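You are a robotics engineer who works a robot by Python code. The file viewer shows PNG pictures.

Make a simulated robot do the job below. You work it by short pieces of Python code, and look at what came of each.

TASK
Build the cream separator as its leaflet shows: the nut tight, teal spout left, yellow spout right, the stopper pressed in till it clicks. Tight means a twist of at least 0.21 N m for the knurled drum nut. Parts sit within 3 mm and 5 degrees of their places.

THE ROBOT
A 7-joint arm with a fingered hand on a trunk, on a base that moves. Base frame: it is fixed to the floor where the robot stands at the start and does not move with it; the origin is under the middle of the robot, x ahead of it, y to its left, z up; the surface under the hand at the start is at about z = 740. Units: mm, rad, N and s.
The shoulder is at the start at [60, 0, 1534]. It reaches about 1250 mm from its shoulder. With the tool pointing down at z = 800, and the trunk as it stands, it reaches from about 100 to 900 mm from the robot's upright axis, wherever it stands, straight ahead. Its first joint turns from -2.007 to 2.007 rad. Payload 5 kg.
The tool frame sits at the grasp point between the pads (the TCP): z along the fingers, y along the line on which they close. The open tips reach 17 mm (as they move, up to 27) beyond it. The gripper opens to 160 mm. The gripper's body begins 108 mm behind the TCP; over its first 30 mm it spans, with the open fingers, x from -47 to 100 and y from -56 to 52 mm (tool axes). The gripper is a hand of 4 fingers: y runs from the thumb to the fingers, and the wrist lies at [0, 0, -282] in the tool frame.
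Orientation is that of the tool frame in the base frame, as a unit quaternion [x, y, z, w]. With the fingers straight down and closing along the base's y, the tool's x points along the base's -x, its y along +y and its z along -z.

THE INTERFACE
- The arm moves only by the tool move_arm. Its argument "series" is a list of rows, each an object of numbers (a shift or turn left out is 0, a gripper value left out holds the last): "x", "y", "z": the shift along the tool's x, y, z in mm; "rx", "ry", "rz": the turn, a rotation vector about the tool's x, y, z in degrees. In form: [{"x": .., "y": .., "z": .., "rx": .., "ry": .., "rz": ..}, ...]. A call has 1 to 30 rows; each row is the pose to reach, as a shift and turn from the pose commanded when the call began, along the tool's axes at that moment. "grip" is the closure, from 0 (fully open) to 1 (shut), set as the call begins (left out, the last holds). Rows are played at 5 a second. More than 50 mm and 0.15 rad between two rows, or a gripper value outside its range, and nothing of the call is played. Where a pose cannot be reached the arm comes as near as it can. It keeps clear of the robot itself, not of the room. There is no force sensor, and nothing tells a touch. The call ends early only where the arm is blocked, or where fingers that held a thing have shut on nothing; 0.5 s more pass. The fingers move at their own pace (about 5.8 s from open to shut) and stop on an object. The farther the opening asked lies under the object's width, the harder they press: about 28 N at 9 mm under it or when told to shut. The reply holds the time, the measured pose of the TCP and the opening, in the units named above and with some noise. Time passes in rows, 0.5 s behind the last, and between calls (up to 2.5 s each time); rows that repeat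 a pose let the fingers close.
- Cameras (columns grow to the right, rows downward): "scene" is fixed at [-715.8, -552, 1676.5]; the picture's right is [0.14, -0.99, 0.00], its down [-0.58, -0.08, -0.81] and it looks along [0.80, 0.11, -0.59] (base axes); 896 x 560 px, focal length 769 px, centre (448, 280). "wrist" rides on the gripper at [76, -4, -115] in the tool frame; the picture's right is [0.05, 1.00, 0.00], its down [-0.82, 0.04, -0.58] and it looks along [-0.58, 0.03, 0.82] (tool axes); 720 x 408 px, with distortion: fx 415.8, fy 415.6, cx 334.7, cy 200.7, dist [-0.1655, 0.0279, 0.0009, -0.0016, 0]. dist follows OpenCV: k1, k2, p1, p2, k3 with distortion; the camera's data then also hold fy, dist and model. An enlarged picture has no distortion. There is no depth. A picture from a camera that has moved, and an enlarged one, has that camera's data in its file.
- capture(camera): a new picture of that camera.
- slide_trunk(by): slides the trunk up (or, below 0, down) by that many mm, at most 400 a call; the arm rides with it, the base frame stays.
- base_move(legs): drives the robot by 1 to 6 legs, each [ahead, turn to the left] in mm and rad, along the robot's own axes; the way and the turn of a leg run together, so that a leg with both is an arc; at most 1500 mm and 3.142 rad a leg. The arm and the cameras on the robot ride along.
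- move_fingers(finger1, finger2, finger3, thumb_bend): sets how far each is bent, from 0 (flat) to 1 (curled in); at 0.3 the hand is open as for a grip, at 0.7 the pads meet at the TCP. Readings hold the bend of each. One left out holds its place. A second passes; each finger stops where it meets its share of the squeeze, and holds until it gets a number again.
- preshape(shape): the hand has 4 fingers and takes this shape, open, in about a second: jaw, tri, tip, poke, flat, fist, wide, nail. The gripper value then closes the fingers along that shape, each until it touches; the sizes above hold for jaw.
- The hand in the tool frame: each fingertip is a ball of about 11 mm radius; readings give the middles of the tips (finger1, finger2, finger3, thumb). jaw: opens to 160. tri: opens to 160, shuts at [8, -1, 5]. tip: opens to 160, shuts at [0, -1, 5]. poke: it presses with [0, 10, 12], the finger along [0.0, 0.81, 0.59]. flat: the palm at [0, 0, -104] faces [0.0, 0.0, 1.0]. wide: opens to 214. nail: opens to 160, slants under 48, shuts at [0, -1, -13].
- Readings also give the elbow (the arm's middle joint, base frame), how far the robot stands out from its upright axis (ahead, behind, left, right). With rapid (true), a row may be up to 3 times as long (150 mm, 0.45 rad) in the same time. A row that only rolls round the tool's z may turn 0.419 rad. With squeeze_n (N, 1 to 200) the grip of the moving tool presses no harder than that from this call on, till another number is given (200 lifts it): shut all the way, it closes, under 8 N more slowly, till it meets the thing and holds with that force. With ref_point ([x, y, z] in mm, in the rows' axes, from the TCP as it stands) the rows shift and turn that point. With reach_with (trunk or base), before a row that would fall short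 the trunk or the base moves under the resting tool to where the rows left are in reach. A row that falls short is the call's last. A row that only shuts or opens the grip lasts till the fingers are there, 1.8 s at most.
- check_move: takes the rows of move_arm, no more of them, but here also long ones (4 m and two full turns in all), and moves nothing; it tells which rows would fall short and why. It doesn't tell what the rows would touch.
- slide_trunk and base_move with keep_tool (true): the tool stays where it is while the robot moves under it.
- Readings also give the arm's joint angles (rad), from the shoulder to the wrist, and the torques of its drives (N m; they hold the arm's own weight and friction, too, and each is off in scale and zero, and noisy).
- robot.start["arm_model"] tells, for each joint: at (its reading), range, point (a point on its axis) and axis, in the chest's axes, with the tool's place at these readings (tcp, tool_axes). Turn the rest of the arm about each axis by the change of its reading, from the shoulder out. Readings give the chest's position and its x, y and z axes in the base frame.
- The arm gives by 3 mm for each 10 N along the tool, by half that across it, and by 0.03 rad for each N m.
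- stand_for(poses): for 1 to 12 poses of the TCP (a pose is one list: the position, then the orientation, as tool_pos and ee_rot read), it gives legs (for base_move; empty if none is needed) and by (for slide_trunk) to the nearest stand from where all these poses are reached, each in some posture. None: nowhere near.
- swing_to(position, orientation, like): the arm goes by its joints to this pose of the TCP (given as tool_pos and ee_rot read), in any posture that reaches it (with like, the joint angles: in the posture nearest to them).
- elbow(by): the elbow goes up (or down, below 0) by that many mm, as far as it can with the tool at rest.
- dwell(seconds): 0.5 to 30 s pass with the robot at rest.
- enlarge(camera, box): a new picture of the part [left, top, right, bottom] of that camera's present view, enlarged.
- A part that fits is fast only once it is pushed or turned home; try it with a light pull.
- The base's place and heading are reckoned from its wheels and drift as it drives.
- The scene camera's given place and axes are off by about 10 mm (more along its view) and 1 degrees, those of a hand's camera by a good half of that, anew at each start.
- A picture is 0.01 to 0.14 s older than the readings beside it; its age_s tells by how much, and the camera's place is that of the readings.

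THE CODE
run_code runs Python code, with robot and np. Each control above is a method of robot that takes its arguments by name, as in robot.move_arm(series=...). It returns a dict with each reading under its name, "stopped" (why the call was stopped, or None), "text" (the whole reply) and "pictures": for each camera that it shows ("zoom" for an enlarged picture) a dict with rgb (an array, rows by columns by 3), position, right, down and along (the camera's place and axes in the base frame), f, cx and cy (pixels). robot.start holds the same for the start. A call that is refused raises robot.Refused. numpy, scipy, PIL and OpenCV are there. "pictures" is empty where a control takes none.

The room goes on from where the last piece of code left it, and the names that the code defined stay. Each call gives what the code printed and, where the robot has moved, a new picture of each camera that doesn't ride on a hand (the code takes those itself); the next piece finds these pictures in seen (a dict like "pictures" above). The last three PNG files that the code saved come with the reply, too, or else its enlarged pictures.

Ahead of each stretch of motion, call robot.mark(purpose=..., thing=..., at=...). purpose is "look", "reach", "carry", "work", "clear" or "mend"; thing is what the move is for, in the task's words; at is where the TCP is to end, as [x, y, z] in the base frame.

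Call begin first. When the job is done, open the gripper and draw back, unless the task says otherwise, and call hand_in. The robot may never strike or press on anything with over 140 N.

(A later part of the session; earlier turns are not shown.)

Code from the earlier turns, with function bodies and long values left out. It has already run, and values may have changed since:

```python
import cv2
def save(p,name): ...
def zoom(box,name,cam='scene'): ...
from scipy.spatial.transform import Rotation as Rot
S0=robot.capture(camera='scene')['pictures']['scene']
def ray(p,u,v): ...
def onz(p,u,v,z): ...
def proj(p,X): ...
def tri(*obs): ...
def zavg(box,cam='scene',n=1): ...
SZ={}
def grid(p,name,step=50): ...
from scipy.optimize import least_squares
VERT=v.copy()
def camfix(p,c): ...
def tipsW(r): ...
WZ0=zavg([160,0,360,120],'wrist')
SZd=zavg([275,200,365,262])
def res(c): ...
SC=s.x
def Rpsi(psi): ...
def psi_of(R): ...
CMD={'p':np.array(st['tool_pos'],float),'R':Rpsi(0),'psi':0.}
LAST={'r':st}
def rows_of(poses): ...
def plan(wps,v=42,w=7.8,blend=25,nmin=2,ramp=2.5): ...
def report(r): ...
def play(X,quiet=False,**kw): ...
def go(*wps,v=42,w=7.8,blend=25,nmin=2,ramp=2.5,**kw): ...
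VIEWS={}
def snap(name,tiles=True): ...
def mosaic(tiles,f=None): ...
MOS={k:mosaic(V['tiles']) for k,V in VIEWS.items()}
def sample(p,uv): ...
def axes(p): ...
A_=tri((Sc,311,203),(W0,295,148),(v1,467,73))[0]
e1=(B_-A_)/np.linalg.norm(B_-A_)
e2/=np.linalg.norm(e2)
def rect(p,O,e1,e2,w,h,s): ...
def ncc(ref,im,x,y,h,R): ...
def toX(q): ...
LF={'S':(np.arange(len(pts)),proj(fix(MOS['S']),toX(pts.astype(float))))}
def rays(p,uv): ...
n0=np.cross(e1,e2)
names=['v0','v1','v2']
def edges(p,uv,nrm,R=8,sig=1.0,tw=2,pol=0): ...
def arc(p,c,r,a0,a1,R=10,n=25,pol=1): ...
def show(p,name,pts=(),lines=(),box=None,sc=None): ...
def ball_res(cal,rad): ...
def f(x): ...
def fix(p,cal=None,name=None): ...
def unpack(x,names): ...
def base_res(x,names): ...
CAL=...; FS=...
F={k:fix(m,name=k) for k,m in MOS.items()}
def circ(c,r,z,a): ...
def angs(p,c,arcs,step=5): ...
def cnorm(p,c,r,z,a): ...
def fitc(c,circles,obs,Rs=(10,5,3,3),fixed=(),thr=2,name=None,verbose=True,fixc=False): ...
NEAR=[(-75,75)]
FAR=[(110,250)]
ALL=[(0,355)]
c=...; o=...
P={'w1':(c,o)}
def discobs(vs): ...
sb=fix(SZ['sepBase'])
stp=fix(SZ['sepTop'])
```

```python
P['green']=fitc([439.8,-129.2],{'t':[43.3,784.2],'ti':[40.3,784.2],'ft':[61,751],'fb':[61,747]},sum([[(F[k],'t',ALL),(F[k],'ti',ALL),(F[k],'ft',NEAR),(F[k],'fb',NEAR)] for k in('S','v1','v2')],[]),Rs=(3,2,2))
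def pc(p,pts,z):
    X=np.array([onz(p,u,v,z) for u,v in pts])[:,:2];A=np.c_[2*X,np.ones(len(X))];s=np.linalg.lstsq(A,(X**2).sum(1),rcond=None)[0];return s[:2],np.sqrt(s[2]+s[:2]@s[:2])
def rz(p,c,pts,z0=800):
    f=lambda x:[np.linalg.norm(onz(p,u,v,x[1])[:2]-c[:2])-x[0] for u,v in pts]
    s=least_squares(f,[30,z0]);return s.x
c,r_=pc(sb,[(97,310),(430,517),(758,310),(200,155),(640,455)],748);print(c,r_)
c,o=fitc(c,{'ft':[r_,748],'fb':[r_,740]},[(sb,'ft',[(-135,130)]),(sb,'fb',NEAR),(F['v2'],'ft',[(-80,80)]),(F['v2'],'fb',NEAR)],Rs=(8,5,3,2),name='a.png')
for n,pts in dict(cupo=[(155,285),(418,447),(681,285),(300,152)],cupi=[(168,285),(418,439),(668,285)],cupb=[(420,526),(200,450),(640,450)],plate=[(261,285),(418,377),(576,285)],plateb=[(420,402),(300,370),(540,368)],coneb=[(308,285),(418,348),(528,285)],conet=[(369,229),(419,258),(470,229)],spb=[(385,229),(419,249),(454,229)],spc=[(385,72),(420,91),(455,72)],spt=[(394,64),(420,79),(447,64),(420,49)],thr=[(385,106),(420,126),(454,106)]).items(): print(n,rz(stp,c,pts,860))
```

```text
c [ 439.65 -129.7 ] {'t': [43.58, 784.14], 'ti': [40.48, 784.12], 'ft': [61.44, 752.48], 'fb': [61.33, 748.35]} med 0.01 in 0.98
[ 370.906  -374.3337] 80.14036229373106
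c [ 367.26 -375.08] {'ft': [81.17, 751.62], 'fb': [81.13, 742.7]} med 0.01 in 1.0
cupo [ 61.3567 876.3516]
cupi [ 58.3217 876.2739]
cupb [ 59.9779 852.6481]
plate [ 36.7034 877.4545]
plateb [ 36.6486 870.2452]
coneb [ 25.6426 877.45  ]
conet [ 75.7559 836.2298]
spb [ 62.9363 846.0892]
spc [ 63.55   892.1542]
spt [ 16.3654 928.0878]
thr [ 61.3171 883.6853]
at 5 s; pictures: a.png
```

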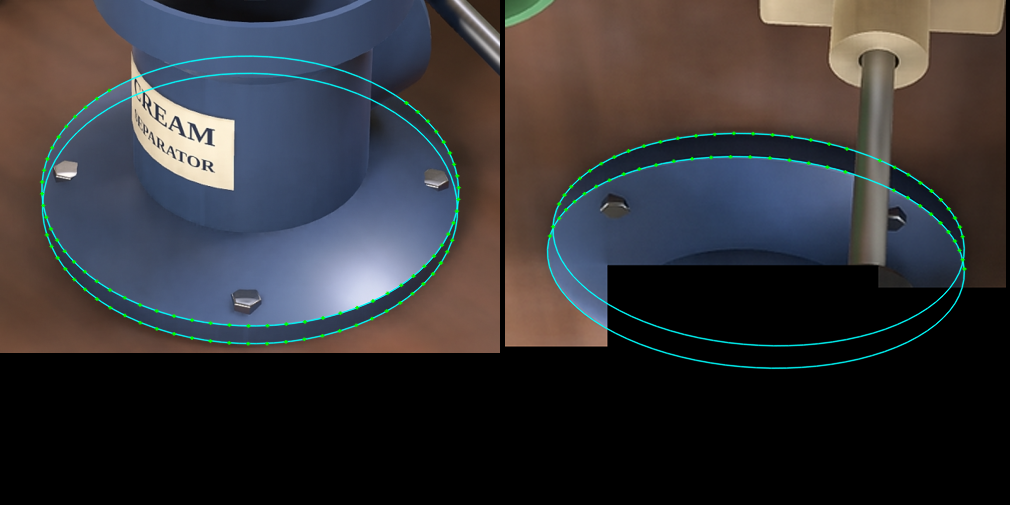

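```python
SEP=c.copy();ZT=742.7
def rz(p,c,pts):
    f=lambda x:[np.linalg.norm(onz(p,u,v,x[1])[:2]-c[:2])-x[0] for u,v in pts]
    return min([least_squares(f,[20,z0]) for z0 in range(740,1200,15)],key=lambda s:s.cost).x
for n,pts in dict(conet=[(369,229),(419,258),(470,229)],spb=[(385,229),(419,249),(454,229)],spc=[(385,72),(420,91),(455,72)],spt=[(394,64),(420,79),(447,64),(420,49)],thr=[(385,106),(420,126),(454,106)]).items(): print(n,rz(stp,c,pts))
bolts=np.array([onz(sb,u,v,755.5) for u,v in[(135,267),(421,473),(721,282)]]);print(bolts,np.degrees(np.arctan2(*(bolts[:,:2]-SEP).T[::-1])),np.linalg.norm(bolts[:,:2]-SEP,axis=1))
# board top
print(tri((fix(SZd),3,213),(F['v2'],870,166),(fix(WZ0),630,266)))
print(tri((fix(WZ0),517,396),(F['v2'],1166,184)))
print(robot.start['text'])
```

```text
conet [1082.8839 1664.8101]
spb [1082.8839 1664.8101]
spc [1082.8839 1664.8101]
spt [1082.8839 1664.8101]
thr [1082.8839 1664.8101]
[[ 359.4322 -303.5406  755.5   ]
 [ 297.8413 -385.5565  755.5   ]
 [ 379.9375 -446.1556  755.5   ]] [  96.2426 -171.421   -79.8847] [71.9704 70.2024 72.1936]
(array([692.1006,  55.323 , 753.1541]), [np.float64(1.0410641194782244), np.float64(0.5351670418727749), np.float64(1.2641075682958913)])
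(array([753.7392,  10.1633, 750.4944]), [np.float64(0.01673620957863549), np.float64(0.016736209578549845)])
t: 0.0
tool_pos: [611.3, 42.6, 1152.1]
ee_rot: [0.001, 1.0, -0.001, 0.001]
opening: 160.1
shape: jaw
bend: [0.3, 0.3, 0.3, 0.3]
fingertips: [[29.2, 89.9, 6.8], [0.3, 89.5, 7.3], [-29.3, 89.4, 7.3], [-0.6, -92.0, 4.0]]
joint angles: [-0.112, 0.766, -0.044, 2.08, 0.103, 0.297, -1.587]
joint torques: [0.72, -40.73, -0.11, -7.1, 0.03, 0.19, -0.35]
elbow: [435.0, 38.3, 1861.3]
trunk travel left (down, up): [-889.0, 101.0]
robot x, y, heading: [-3.2, 0.2, -0.002]
stands out: [663.0, 310.0, 350.0, 350.0]
chest position: [-0.0, 0.1, 1533.1]
chest axes: [[1.0, 0.0, -0.0001], [0.0, 1.0, -0.0001], [0.0001, 0.0001, 1.0]]
at 5 s; pictures: none, as the robot has not moved
```

```python
def rz(p,c,pts):
    pts=np.array(pts,float);a=np.linspace(0,2*np.pi,1500)
    f=lambda x:np.linalg.norm(proj(p,circ(c,x[0],x[1],a))[None]-pts[:,None],axis=2).min(1)
    o,d=ray(p,*((pts[0]+pts[2])/2));t=(np.array(c[:2])-o[:2])@d[:2]/(d[:2]@d[:2]);z0=o[2]+t*d[2];r0=np.linalg.norm(pts[0]-pts[2])/2*t/p['f']
    return min([least_squares(f,[r0*k,z0+dz*r0],diff_step=1e-4) for k,dz in((1,0),(1.1,.3),(1.1,-.3))],key=lambda s:s.cost).x.round(2)
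for n,pts in dict(conet=[(369,229),(419,258),(470,229)],spb=[(385,229),(419,249),(454,229)],spc=[(385,72),(420,91),(455,72)],spt=[(394,64),(420,79),(447,64),(420,49)],thr=[(385,106),(420,126),(454,106)]).items(): print(n,rz(stp,c,pts))
```

```text
conet [ 11.69 892.87]
spb [  7.99 892.75]
spc [  7.94 936.6 ]
spt [  6.04 938.68]
thr [  7.87 926.97]
at 5 s; pictures: none, as the robot has not moved
```

```python
def ty(psi): return Rpsi(psi).as_matrix()[:,1]
def tx(psi): return Rpsi(psi).as_matrix()[:,0]
def wz(box=(170,40,510,233)): return fix(zavg(list(box),'wrist'))
S0['cam']='scene'
def szoom(X,w=110):
    u=proj(fix(S0),X)[0];return fix(zavg([int(u[0]-w/2),int(u[1]-w*.3125),int(u[0]-w/2)+int(w),int(u[1]-w*.3125)+int(round(w*.625))]))
def toolpose(r=None):
    r=r or LAST['r'];return np.array(r['tool_pos']),Rot.from_quat(r['ee_rot'])
def intool(X):
    p,R=toolpose();return R.inv().apply(np.array(X)-p)
g=np.r_[P['w1'][0],772.8]+ty(-127)*1
robot.mark(purpose='reach',thing='first white disc',at=g.tolist())
t=g-[0,-.8,1.5]
r=go((t[0],t[1],830,-127),(*t,-127),v=30,grip=0.53)
w=wz();sc_=szoom(g)
D=P['w1'][1]
c,o=fitc(P['w1'][0],D,[(w,'rb',NEAR),(w,'rt',[(-130,130)]),(w,'h',NEAR)],Rs=(6,4,3,2),fixed=('r',),name='a.png')
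print(intool(np.r_[c,(o['rb'][1]+o['rt'][1])/2]));save(sc_,'b.png');save(snap('g1',False),'c.png')
```

```text
t 7.0 pos [700.9, 0.5, 772.9] err [0.2 0.6 1.6] roterr [ 0.26 -0.   -0.02] open 75.7 stopped None
  tips [[29.9, 48.3, 6.2], [-0.5, 48.5, 5.9], [-30.2, 48.2, 6.4], [0.6, -51.4, 3.5]] bend [0.51, 0.51, 0.51, 0.51] 
  q [-0.222, 1.592, -0.297, 1.368, 1.052, 0.349, -0.148] tau [2.08, -50.27, -3.58, -4.32, -0.01, -0.03, -0.32] chest [0.6, 0.9, 1532.5]
c [699.56  -0.51] {'rb': [28.6, 763.06], 'rt': [28.78, 767.47], 'h': [8.65, 784.67]} med 0.24 in 0.88
[-1.6425 -0.4429  7.6314]
at 7 s; pictures: scene, a.png, b.png, c.png
```

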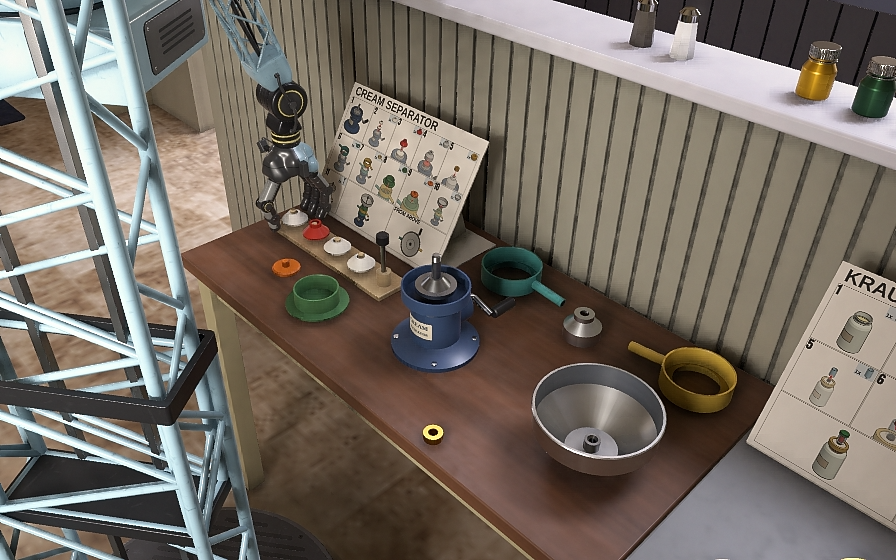

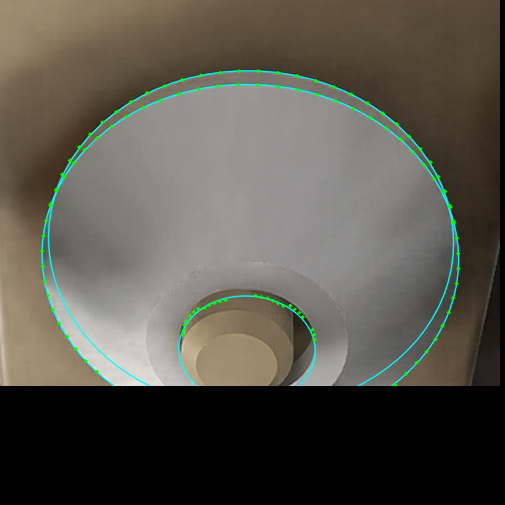

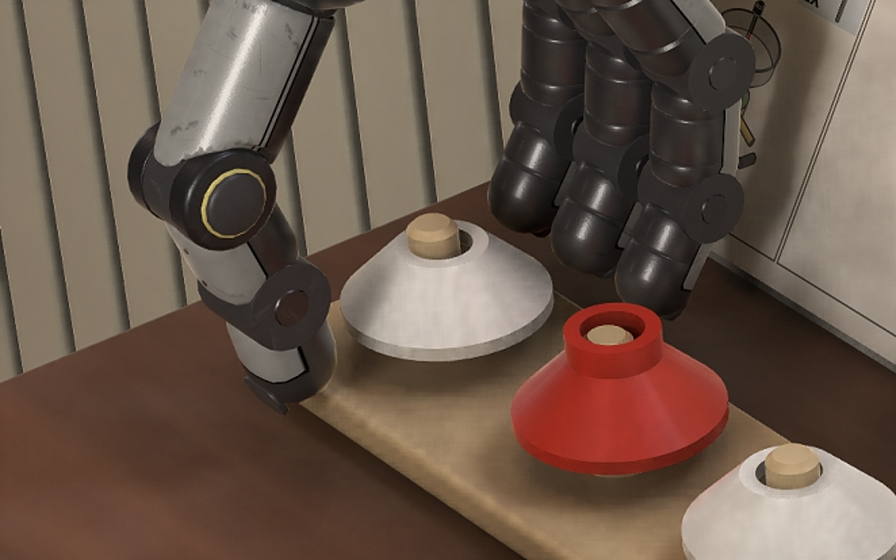

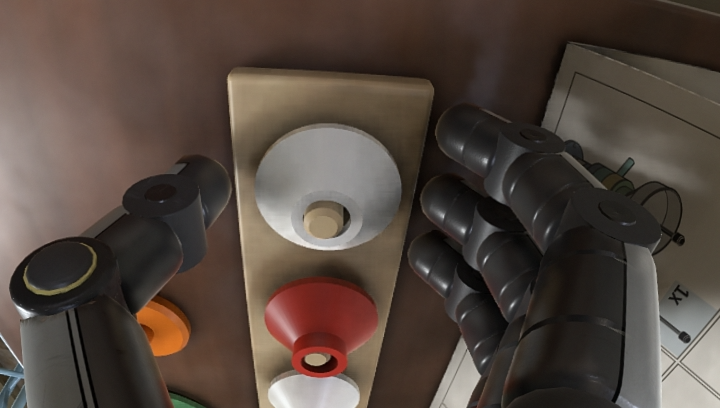

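```python
def fitr(X0,M,obs,Rs=(10,6,4,3,2),tilt=False,thr=2,name=None,fixz=False,verbose=True,t0=(0,0)):
    """rigid body of circles M {n:(r,z)} at X0"""
    x=np.r_[X0,t0].astype(float);free=np.array([1,1,not fixz,tilt,tilt],bool)
    def pts(x,k,a): return x[:3]+Rot.from_rotvec([np.radians(x[3]),np.radians(x[4]),0]).apply(circ((0,0),M[k][0],M[k][1],a))
    for R in Rs:
        E=[]
        for p,k,arcs in obs:
            a=angs(p,x,arcs,4);uv=proj(p,pts(x,k,a));t=proj(p,pts(x,k,a+1e-3))-uv;t/=np.linalg.norm(t,axis=1)[:,None];n=np.c_[-t[:,1],t[:,0]]
            e,m=edges(p,uv,n,R);h,w_=p['rgb'].shape[:2];g=(m>thr)&(uv.min(1)>R+3)&(uv[:,0]<w_-R-3)&(uv[:,1]<h-R-3);E.append((p,k,a[g],e[g],n[g]))
        def f(y):
            z=x.copy();z[free]=y
            return np.concatenate([((proj(p,pts(z,k,a))-e)*n).sum(1) for p,k,a,e,n in E if len(a)]+[(y-x[free])*.02])
        s=least_squares(f,x[free],loss='cauchy',f_scale=max(.5,R/5));x[free]=s.x
    if verbose: print('fit',x.round(2),'in',np.mean(abs(s.fun)<1).round(2),len(s.fun),'tool',intool(x[:3]).round(2))
    if name:
        ims=[];seenp=[]
        for p,*_ in obs:
            if any(p is q for q in seenp): continue
            seenp.append(p);L=[proj(p,pts(x,k,np.linspace(0,2*np.pi,80))) for k in set(o[1] for o in obs)];A=np.vstack(L);m=(A.max(0)+A.min(0))/2;h=(A.max(0)-A.min(0)).max()*.65
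            im=show(p,None,[e for q,k,a,e,n in E if q is p and len(e)],L,np.r_[m-h,m+h],sc=500/(2*h));o=np.zeros((505,505,3),np.uint8);im=im[:505,:505];o[:im.shape[0],:im.shape[1]]=im;ims.append(o)
        save({'rgb':np.hstack(ims)},name)
    return x
MD={'rb':(28.65,0),'rt':(28.75,4.1),'h':(8.6,20.0)}
def dobs(w): return [(w,'rb',NEAR),(w,'rt',[(-140,140)]),(w,'h',NEAR)]
w=wz((170,90,510,283))
x=fitr([699.6,-.5,764],MD,dobs(w),name='a.png')
im=sc_['rgb'].copy()
for X,rr in zip(tipsW(r),(11.1,11.1,11.1,12.2)): cv2.circle(im,tuple((proj(sc_,X)[0]-.5).round().astype(int)),int(rr*sc_['f']/((X-sc_['position'])@sc_['along'])),(0,255,0),1)
save({'rgb':im},'b.png')
```

```text
fit [699.6   -0.44 763.44   0.     0.  ] in 0.95 143 tool [-1.57 -0.44  9.46]
at 7 s; pictures: a.png, b.png
```

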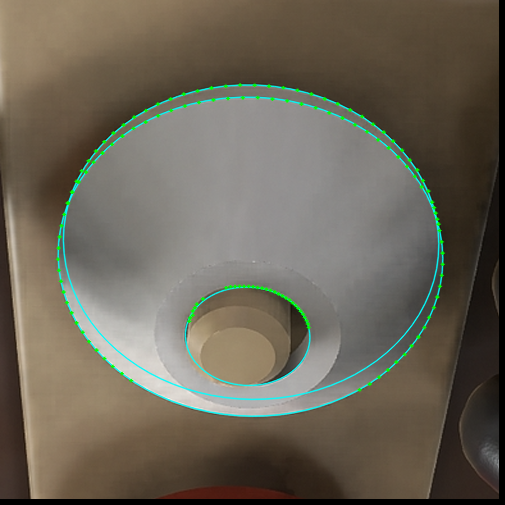

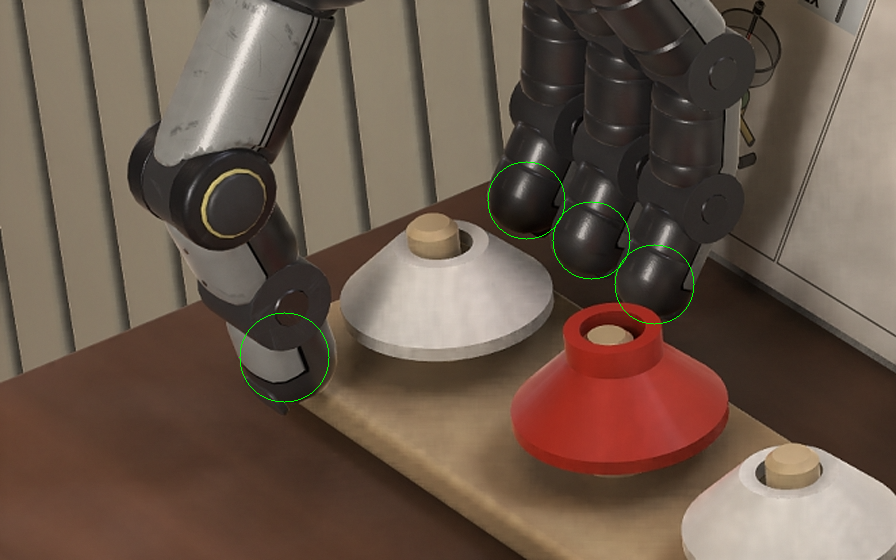

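```python
def here(d=(0,0,0),dpsi=0): return np.r_[CMD['p']+np.array(d),CMD['psi']+dpsi]
t=here(-1.5*tx(-127)+[0,0,-2])
r=play(np.array([t]*8),grip=1,squeeze_n=10)
w=wz((170,90,510,283));sc_=szoom(g)
x=fitr([699.6,-.5,763.5],MD,dobs(w),tilt=True,name='a.png');save(sc_,'b.png');save(snap('g1',False),'c.png')
```

```text
t 9.0 pos [698.6, -1.6, 770.8] err [-1.2 -0.3  1.5] roterr [ 0.31 -0.1  -0.02] open 52.4 stopped None
  tips [[29.6, 23.7, 6.3], [0.6, 39.2, 7.6], [-30.0, 39.5, 5.6], [-0.3, -41.8, 4.1]] bend [0.63, 0.56, 0.56, 0.55] 
  q [-0.218, 1.595, -0.293, 1.367, 1.054, 0.344, -0.154] tau [1.52, -49.71, -3.88, -5.07, -0.02, 0.0, -0.36] chest [0.5, 0.9, 1532.4]
fit [700.15   0.75 762.57   0.01   0.33] in 0.95 149 tool [ 2.76 -0.16  8.24]
at 9 s; pictures: scene, a.png, b.png, c.png
```

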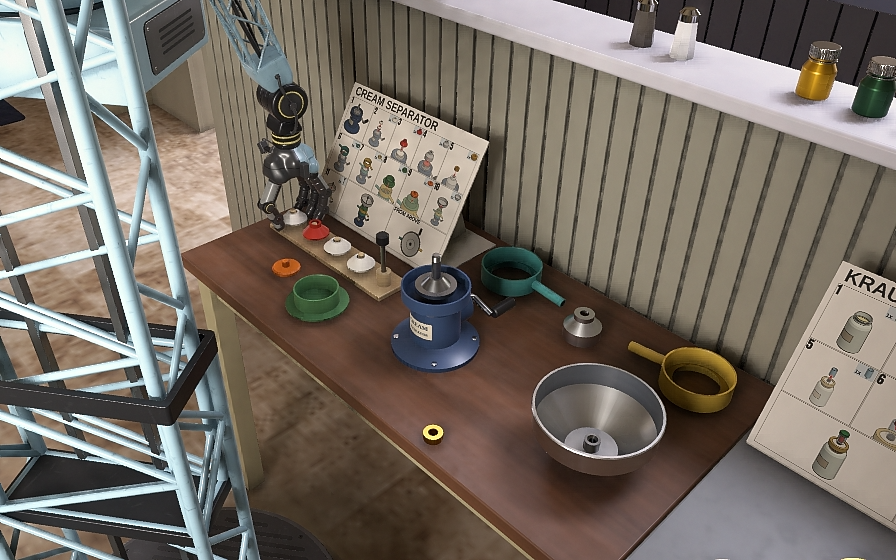

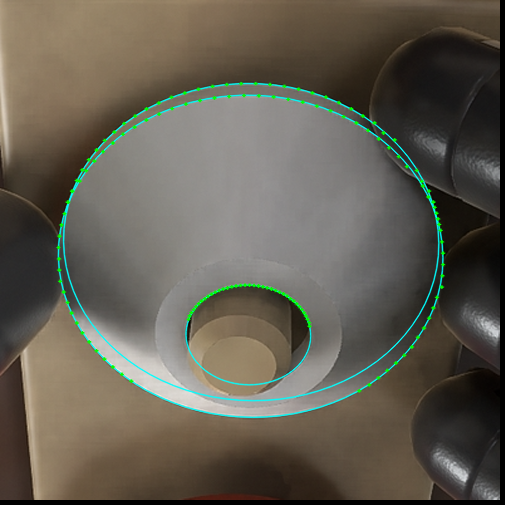

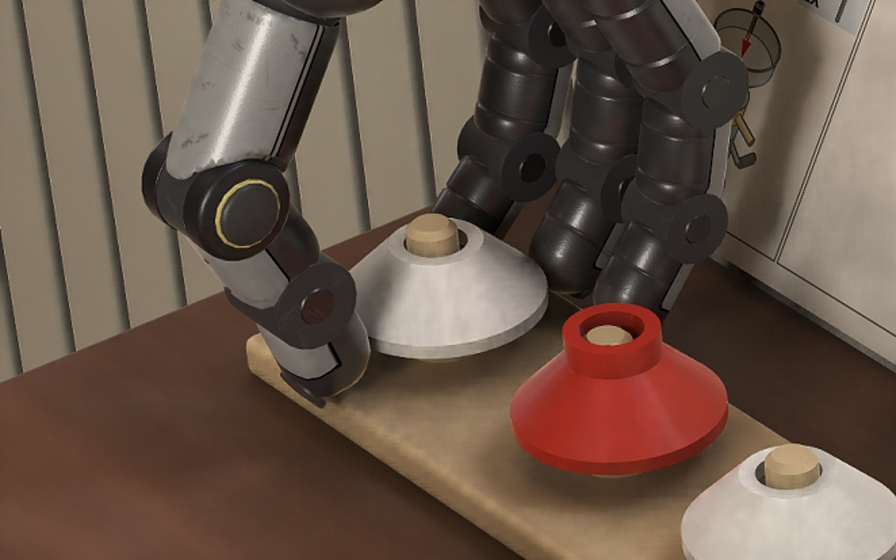

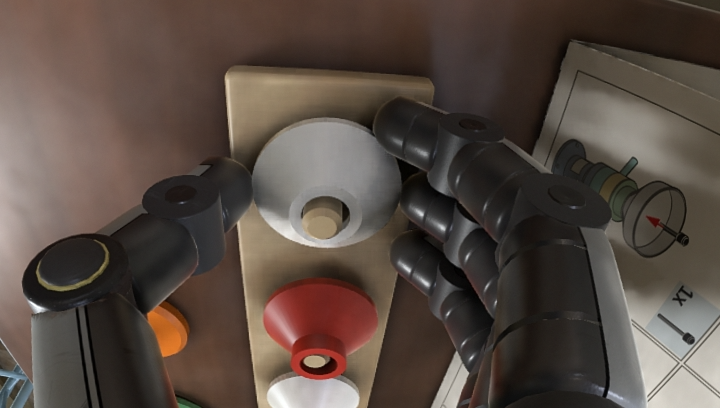

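```python
robot.mark(purpose='carry',thing='first white disc',at=[367,-375,895])
r=go(here([0,0,45]),v=14)
w=wz((170,90,510,283));sc_=szoom(CMD['p'])
def fromtool(x): 
    p,R=toolpose();return p+R.apply(x)
x=fitr(fromtool([2.7,0,8.2]),MD,dobs(w),tilt=True,name='a.png',Rs=(20,10,6,4,3,2));save(sc_,'b.png');save(snap('g1b',True),'c.png')
```

```text
t 10.4 pos [700.7, -1.0, 815.5] err [0.9 0.3 1.2] roterr [ 0.2  -0.15  0.13] open 47.1 stopped None
  tips [[30.3, 25.1, 5.3], [0.3, 36.7, 6.2], [-29.9, 31.5, 5.8], [0.2, -37.4, 4.6]] bend [0.63, 0.57, 0.6, 0.57] 
  q [-0.216, 1.503, -0.286, 1.461, 1.038, 0.339, -0.169] tau [0.63, -50.49, -4.76, -4.58, -0.14, 0.28, -0.41] chest [0.6, 1.0, 1532.4]
fit [701.62  -0.41 807.76   0.46   0.46] in 0.96 137 tool [0.99 0.38 7.74]
at 10 s; pictures: scene, a.png, b.png, c.png
```

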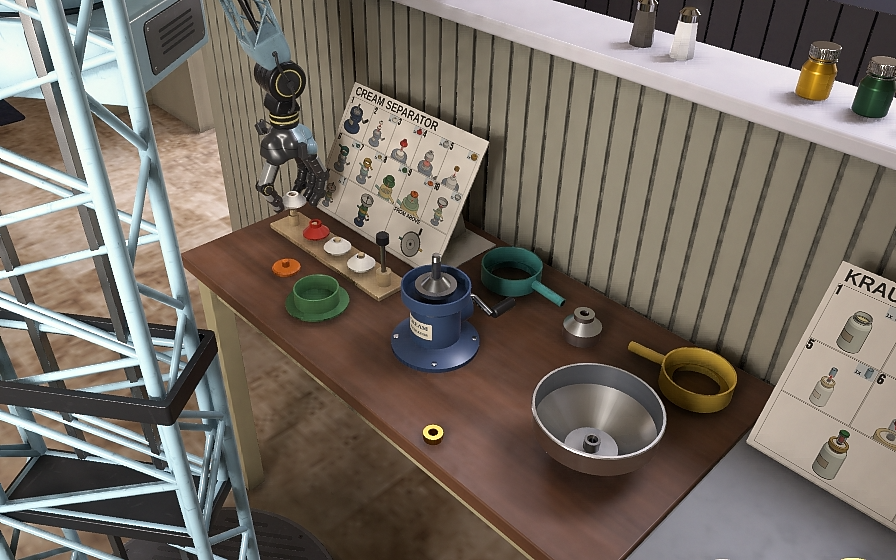

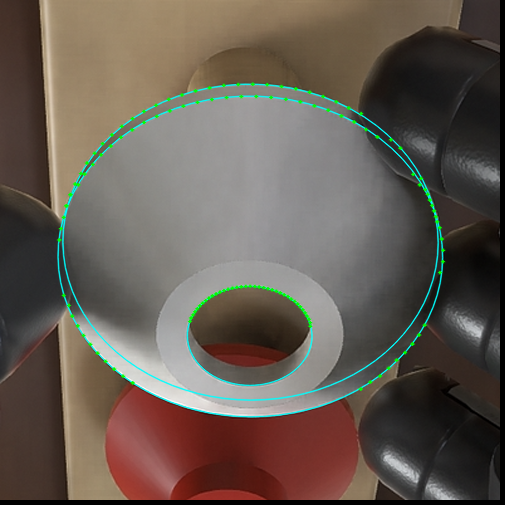

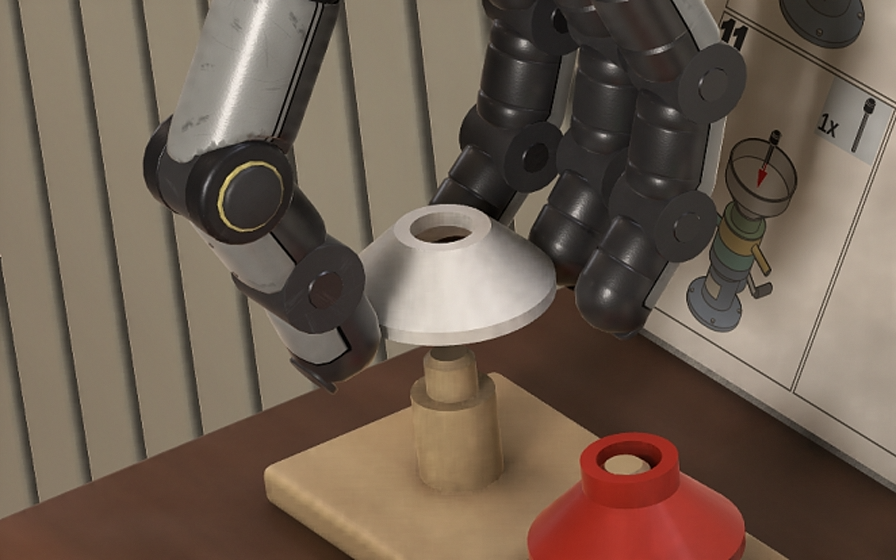

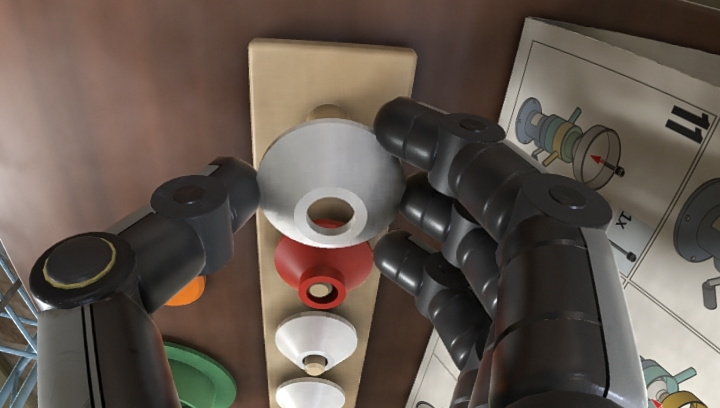

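```python
r=go((680,-25,900,-127),(400,-338,985,-127),(366,-376,968,-127),blend=[60,40])
snap('s1');w=fix(mosaic(VIEWS['s1']['tiles']));sc_=szoom(np.r_[SEP,925],130)
MS={'co':(61.35,876.3),'ci':(58.3,876.3),'pl':(36.7,877.45),'cb':(25.65,877.45),'st':(6.0,938.7),'sc':(7.95,936.6)}
xs=fitr(np.r_[SEP,0],MS,[(w,'co',[(-90,90)]),(w,'ci',[(-90,90)]),(w,'pl',NEAR)],name='a.png',Rs=(12,8,5,3,2))
x=fitr(fromtool([1,0.4,7.8]),MD,dobs(w),tilt=True,Rs=(15,10,6,4,3,2))
xs2=fitr(np.r_[SEP,0],MS,[(sc_,'co',ALL),(sc_,'ci',ALL),(sc_,'pl',ALL),(sc_,'st',ALL)],Rs=(4,3,2),fixz=True)
x2=fitr(x[:3]-[0,0,xs[2]],MD,[(sc_,'rb',NEAR),(sc_,'rt',NEAR),(sc_,'h',ALL)],fixz=True)
save(sc_,'b.png');save(VIEWS['s1']['full'],'c.png')
```

```text
t 14.0 pos [364.8, -377.0, 969.9] err [-1.2 -1.   1.9] roterr [0.21 0.1  0.13] open 47.1 stopped None
  tips [[30.3, 25.1, 5.3], [0.3, 36.7, 6.2], [-29.9, 31.5, 5.8], [0.2, -37.4, 4.6]] bend [0.63, 0.57, 0.6, 0.57] 
  q [0.929, 1.117, 0.038, 2.079, 0.583, -0.063, -0.846] tau [1.43, -43.46, 1.98, -0.1, -0.18, 0.21, -0.27] chest [1.3, 0.9, 1534.2]
fit [ 365.94 -375.19    3.65    0.      0.  ] in 0.83 41 tool [  0.41   3.28 966.24]
fit [ 365.81 -374.78  961.6     0.34    0.61] in 0.95 130 tool [ 2.37 -0.5   8.31]
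fit [ 367.13 -375.01    0.      0.      0.  ] in 0.99 302 tool [  1.25   4.14 969.9 ]
fit [ 363.96 -378.17  957.94    0.      0.  ] in 0.84 69 tool [-1.46  0.07 11.95]
at 14 s; pictures: scene, a.png, b.png, c.png
```

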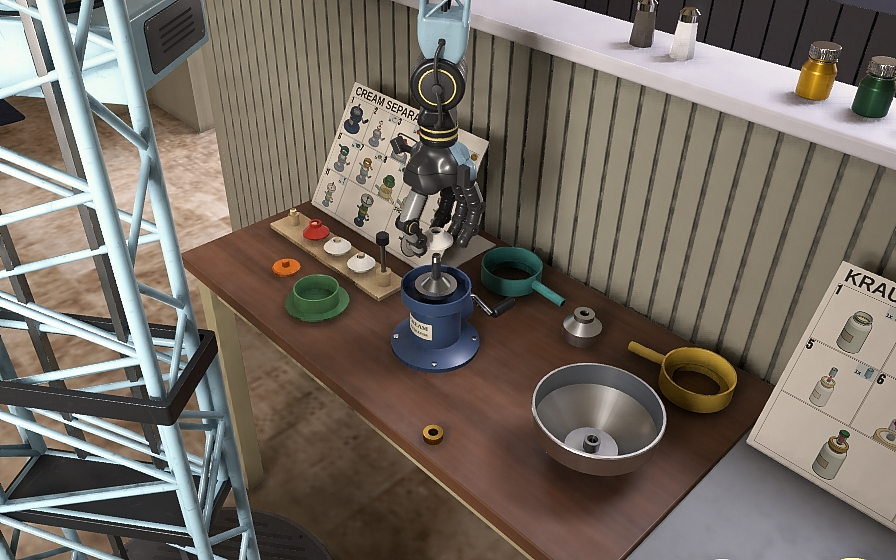

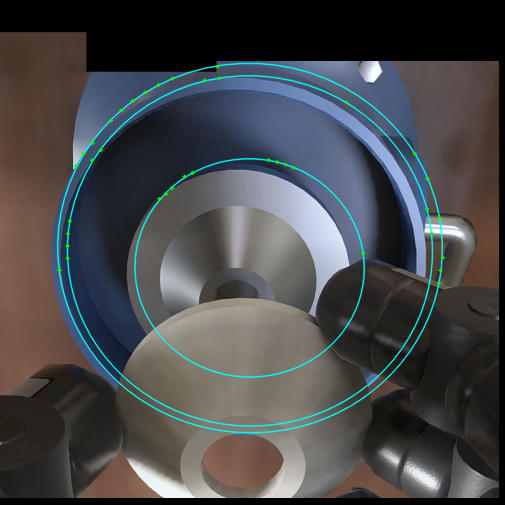

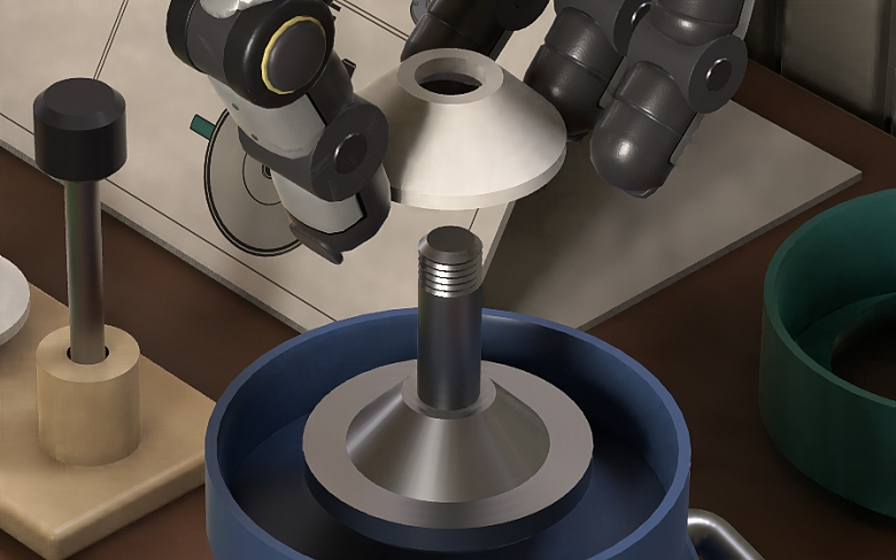

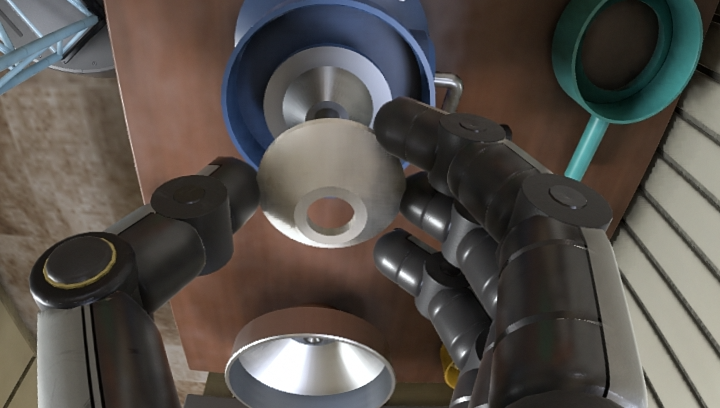

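```python
def gradimg(p,sig):
    key='_g%g'%sig
    if key not in p:
        im=cv2.GaussianBlur(np.sqrt(p['rgb'].astype(np.float32)+4)*16,(0,0),sig);p[key]=(cv2.Sobel(im,cv2.CV_32F,1,0)/8*sig,cv2.Sobel(im,cv2.CV_32F,0,1)/8*sig)
    return p[key]
def coarse(X0,M,obs,rng=(10,10,4),step=1.,sig=2.5):
    X0=np.array(X0,float);G=np.array(np.meshgrid(*[np.arange(-a,a+.01,step) for a in rng])).reshape(3,-1).T;S=np.zeros(len(G))
    for p,k,arcs in obs:
        a=angs(p,X0,arcs,6);uv,n=cnorm(p,X0,M[k][0],M[k][1]+X0[2],a);X=circ(X0,M[k][0],M[k][1]+X0[2],a)
        U=proj(p,(G[:,None]+X[None]).reshape(-1,3)).reshape(len(G),-1,2).astype(int);h,w_=p['rgb'].shape[:2]
        ok=(U.min(2)>=0)&(U[...,0]<w_)&(U[...,1]<h);U=np.clip(U,0,[w_-1,h-1]);gx,gy=gradimg(p,sig)
        m=np.linalg.norm(gx[U[...,1],U[...,0]]*n[None,:,:1]+gy[U[...,1],U[...,0]]*n[None,:,1:],axis=2);S+=(np.tanh(m/15)*ok).sum(1)
    return X0+G[S.argmax()]
def find(X0,M,obs,rng=(8,8,4),step=1.,**kw):
    kw.setdefault('Rs',(6,4,3,2));return fitr(coarse(X0,M,obs,rng,step),M,obs,**kw)
def sobs(w): return [(w,'co',[(-90,90)]),(w,'ci',[(-90,90)]),(w,'pl',NEAR),(w,'cb',NEAR)]
xs=find(np.r_[SEP,0],MS,sobs(w),name='a.png')
x=find(fromtool([1,0.4,7.8]),MD,dobs(w),tilt=True)
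MD['t']=(13,20.)
x2=find(x[:3]-[0,0,xs[2]],MD,[(sc_,'rb',[(-20,80)]),(sc_,'rt',[(-20,80)]),(sc_,'h',ALL)],rng=(8,8,0),fixz=True,name='b.png')
print('wrist',xs[:2]-x[:2],'scene',xs2[:2]-x2[:2]);print(r['text'])
```

```text
fit [ 360.54 -376.62   -0.69    0.      0.  ] in 0.99 165 tool [ -3.98  -0.16 970.6 ]
fit [ 365.82 -374.77  961.61    0.34    0.61] in 0.95 130 tool [ 2.38 -0.49  8.3 ]
fit [ 372.84 -373.3   962.3     0.      0.  ] in 1.0 136 tool [7.77 4.24 7.6 ]
wrist [-5.2756 -1.8431] scene [-5.715  -1.7082]
t: 14.0
tool_pos: [364.8, -377.0, 969.9]
ee_rot: [0.894, 0.447, 0.0, -0.002]
opening: 47.1
shape: jaw
bend: [0.63, 0.57, 0.6, 0.57]
fingertips: [[30.3, 25.1, 5.3], [0.3, 36.7, 6.2], [-29.9, 31.5, 5.8], [0.2, -37.4, 4.6]]
joint angles: [0.929, 1.117, 0.038, 2.079, 0.583, -0.063, -0.846]
joint torques: [1.43, -43.46, 1.98, -0.1, -0.18, 0.21, -0.27]
elbow: [341.9, -374.0, 1713.8]
joints allow a turn about the tool's z of: [5.061, -4.712]
trunk travel left (down, up): [-889.0, 101.0]
robot x, y, heading: [-3.2, 0.2, -0.002]
stands out: [450.0, 310.0, 350.0, 472.0]
chest position: [1.3, 0.9, 1534.2]
chest axes: [[1.0, 0.0001, -0.0003], [-0.0001, 1.0, 0.0001], [0.0003, -0.0001, 1.0]]
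at 14 s; pictures: a.png, b.png
```

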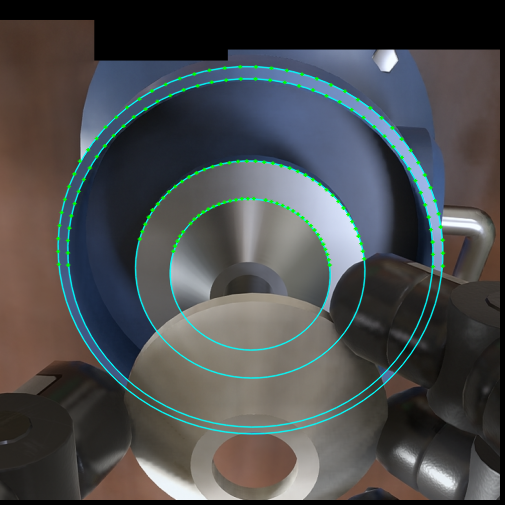

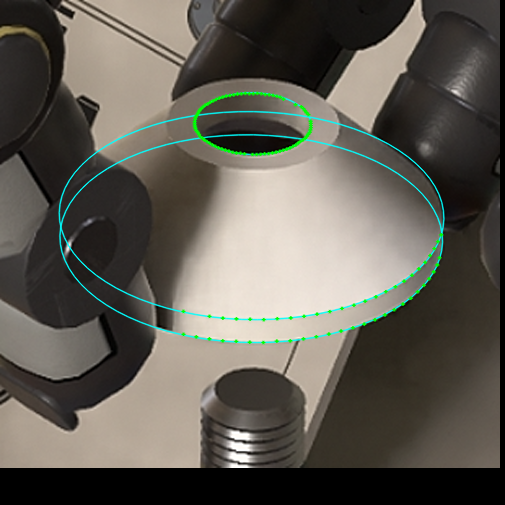

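```python
def wm():
    return fix(mosaic([zavg([x,y,x+240,y+136],'wrist') for y in (0,100,200) for x in (110,310)]))
def discalign(h=(2.4,-.5,8.3),M=MD,name='a.png'):
    w=wm();xs=find([360.5,-376.6,-.7],MS,[(w,'co',[(-80,80)]),(w,'ci',[(-80,80)]),(w,'pl',[(-60,60)])],rng=(5,5,3))
    x=find(fromtool(h),M,dobs(w),tilt=True,rng=(5,5,3));sc_=szoom(np.r_[SEP,915],130)
    x2=find(x[:3]-xs[:3]+np.r_[SEPS,0],M,[(sc_,'rb',[(-20,50)]),(sc_,'rt',[(-20,50)]),(sc_,'h',[(-100,100)])],rng=(4,4,0),fixz=True,verbose=False)
    print('needed shift: wrist',xs[:2]-x[:2],'scene',SEPS-x2[:2],'disc bottom',x[2]-xs[2]);show(w,name);save(sc_,'b.png');return xs[:2]-x[:2],x[2]-xs[2]
SEPS=xs2[:2].copy()
r=go(here([-5.4,-1.8,-15]),here([-5.4,-1.8,-36]),v=15,blend=10)
d,zb=discalign()
```

```text
t 15.2 pos [360.7, -378.6, 933.1] err [ 0.1 -0.8  1.1] roterr [ 0.15  0.2  -0.18] open 47.1 stopped None
  tips [[30.3, 25.1, 5.3], [0.3, 36.7, 6.2], [-29.9, 31.5, 5.8], [0.2, -37.4, 4.6]] bend [0.63, 0.57, 0.6, 0.57] 
  q [0.969, 1.196, 0.07, 2.033, 0.674, -0.105, -0.967] tau [1.11, -44.63, 1.6, -0.36, -0.25, 0.05, -0.34] chest [1.1, 0.9, 1534.0]
fit [ 361.87 -377.76   -1.75    0.      0.  ] in 1.0 114 tool [  1.39   4.61 934.84]
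fit [ 361.95 -378.09  924.57    0.3     0.72] in 0.94 133 tool [1.16 0.73 8.52]
needed shift: wrist [-0.074   0.3316] scene [-0.692   0.3513] disc bottom 926.3254181697064
at 15 s; pictures: scene, a.png, b.png
```

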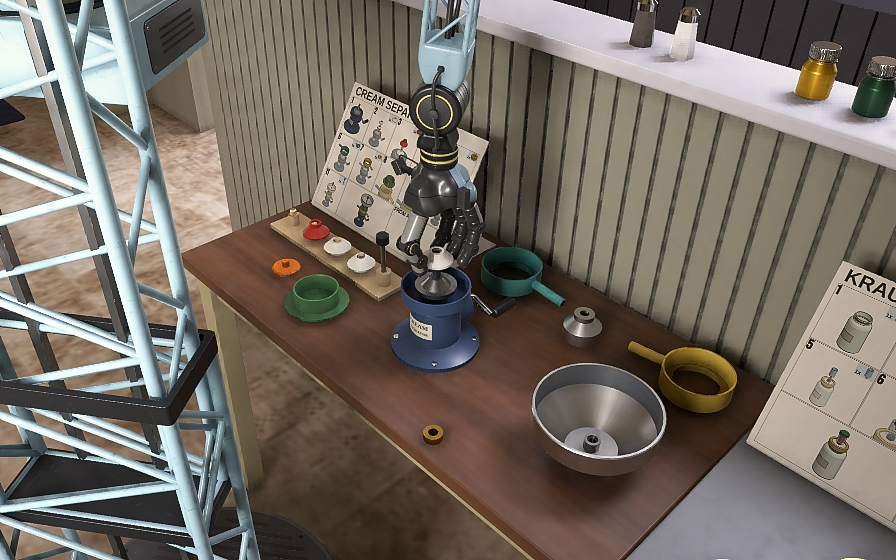

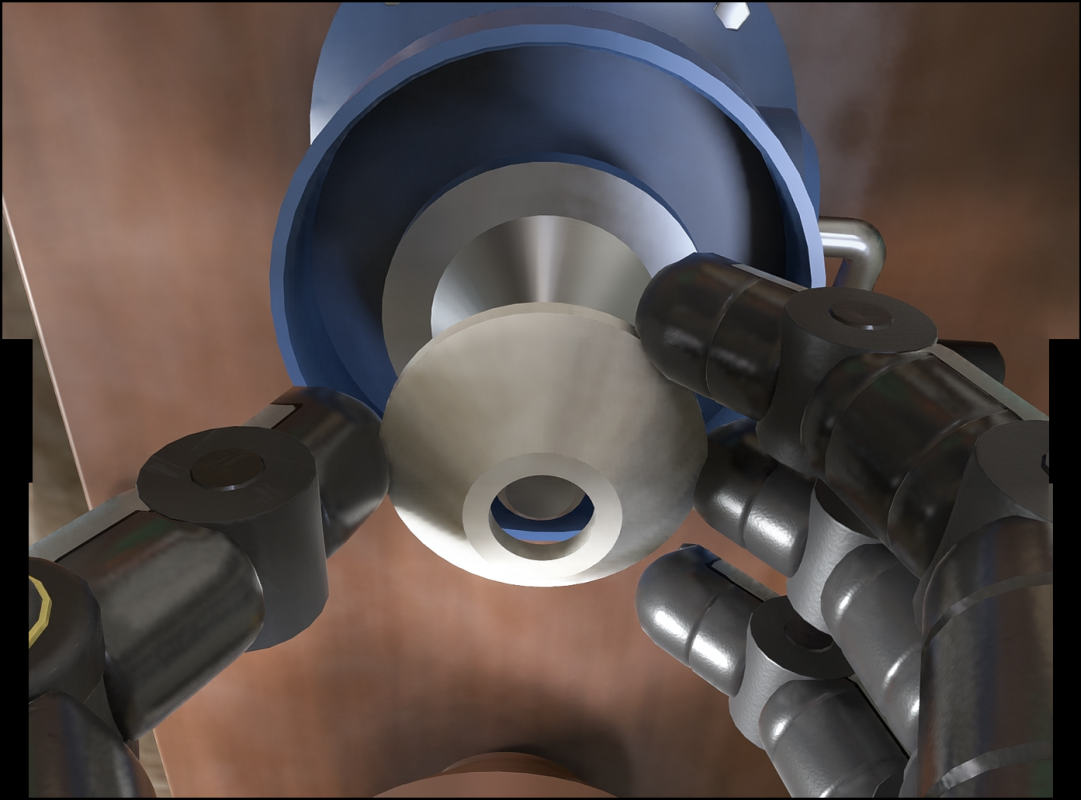

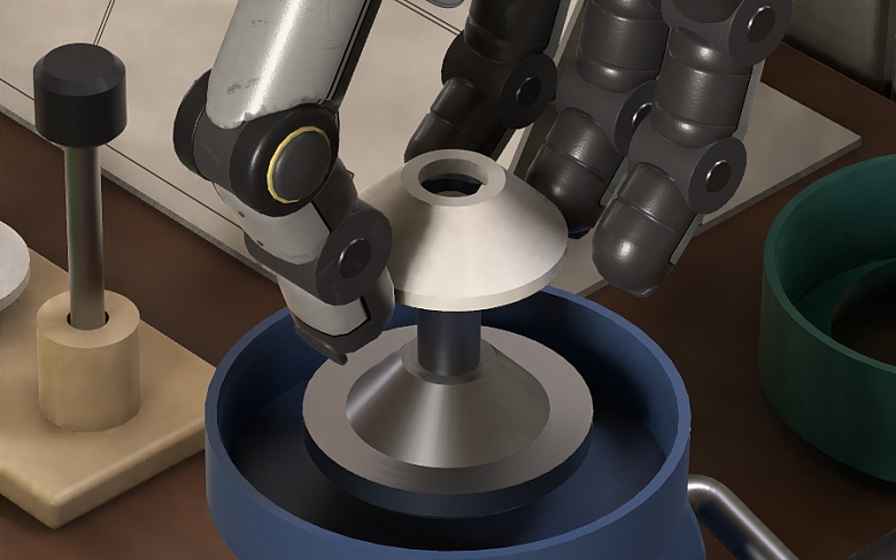

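```python
r=go(here([-.3,.3,-36]),v=9)
sc_=szoom(np.r_[SEP,915],130);save(sc_,'a.png')
if not r['stopped'] and abs(r['tool_pos'][2]-CMD['p'][2])<3.5:
    robot.mark(purpose='clear',thing='first white disc',at=[360,-378,975])
    r=play(np.array([here()]),grip=0.53)
    sc_=szoom(np.r_[SEP,915],130);save(sc_,'b.png');w=wm();show(w,'c.png')
    x2=find(np.r_[SEPS,879],MD,[(sc_,'rb',[(-20,50)]),(sc_,'rt',[(-20,50)]),(sc_,'h',[(-100,100)])],rng=(0,0,8),fixz=True)
print(CMD)
```

```text
t 16.6 pos [359.4, -378.9, 898.4] err [-0.9 -1.4  2.4] roterr [ 0.15  0.2  -0.18] open 47.0 stopped None
  tips [[30.3, 25.1, 5.3], [0.3, 36.7, 6.2], [-29.9, 31.5, 5.8], [0.2, -37.4, 4.6]] bend [0.63, 0.57, 0.6, 0.57] 
  q [0.981, 1.269, 0.084, 1.981, 0.653, -0.131, -0.96] tau [2.02, -43.87, 2.37, 0.63, -0.16, 0.13, -0.29] chest [1.0, 0.8, 1534.0]
t 18.1 pos [359.3, -379.0, 898.3] err [-1.  -1.5  2.3] roterr [ 0.15  0.2  -0.18] open 76.1 stopped None
  tips [[30.3, 48.4, 6.4], [0.8, 49.2, 6.8], [-29.8, 48.0, 6.0], [0.0, -51.1, 4.1]] bend [0.51, 0.51, 0.51, 0.51] 
  q [0.983, 1.269, 0.084, 1.981, 0.653, -0.133, -0.96] tau [2.09, -44.63, 1.84, 0.38, -0.1, 0.06, -0.32] chest [1.0, 0.8, 1534.0]
fit [ 367.57 -374.53  878.      0.      0.  ] in 1.0 89 tool [ 8.56  3.98 20.28]
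{'p': array([ 360.3, -377.5,  896. ]), 'R': Rotation.from_matrix(array([[ 0.6018,  0.7986,  0.    ],
                            [ 0.7986, -0.6018,  0.    ],
                            [ 0.    ,  0.    , -1.    ]])), 'psi': -127.0}
at 18 s; pictures: scene, a.png, b.png, c.png
```

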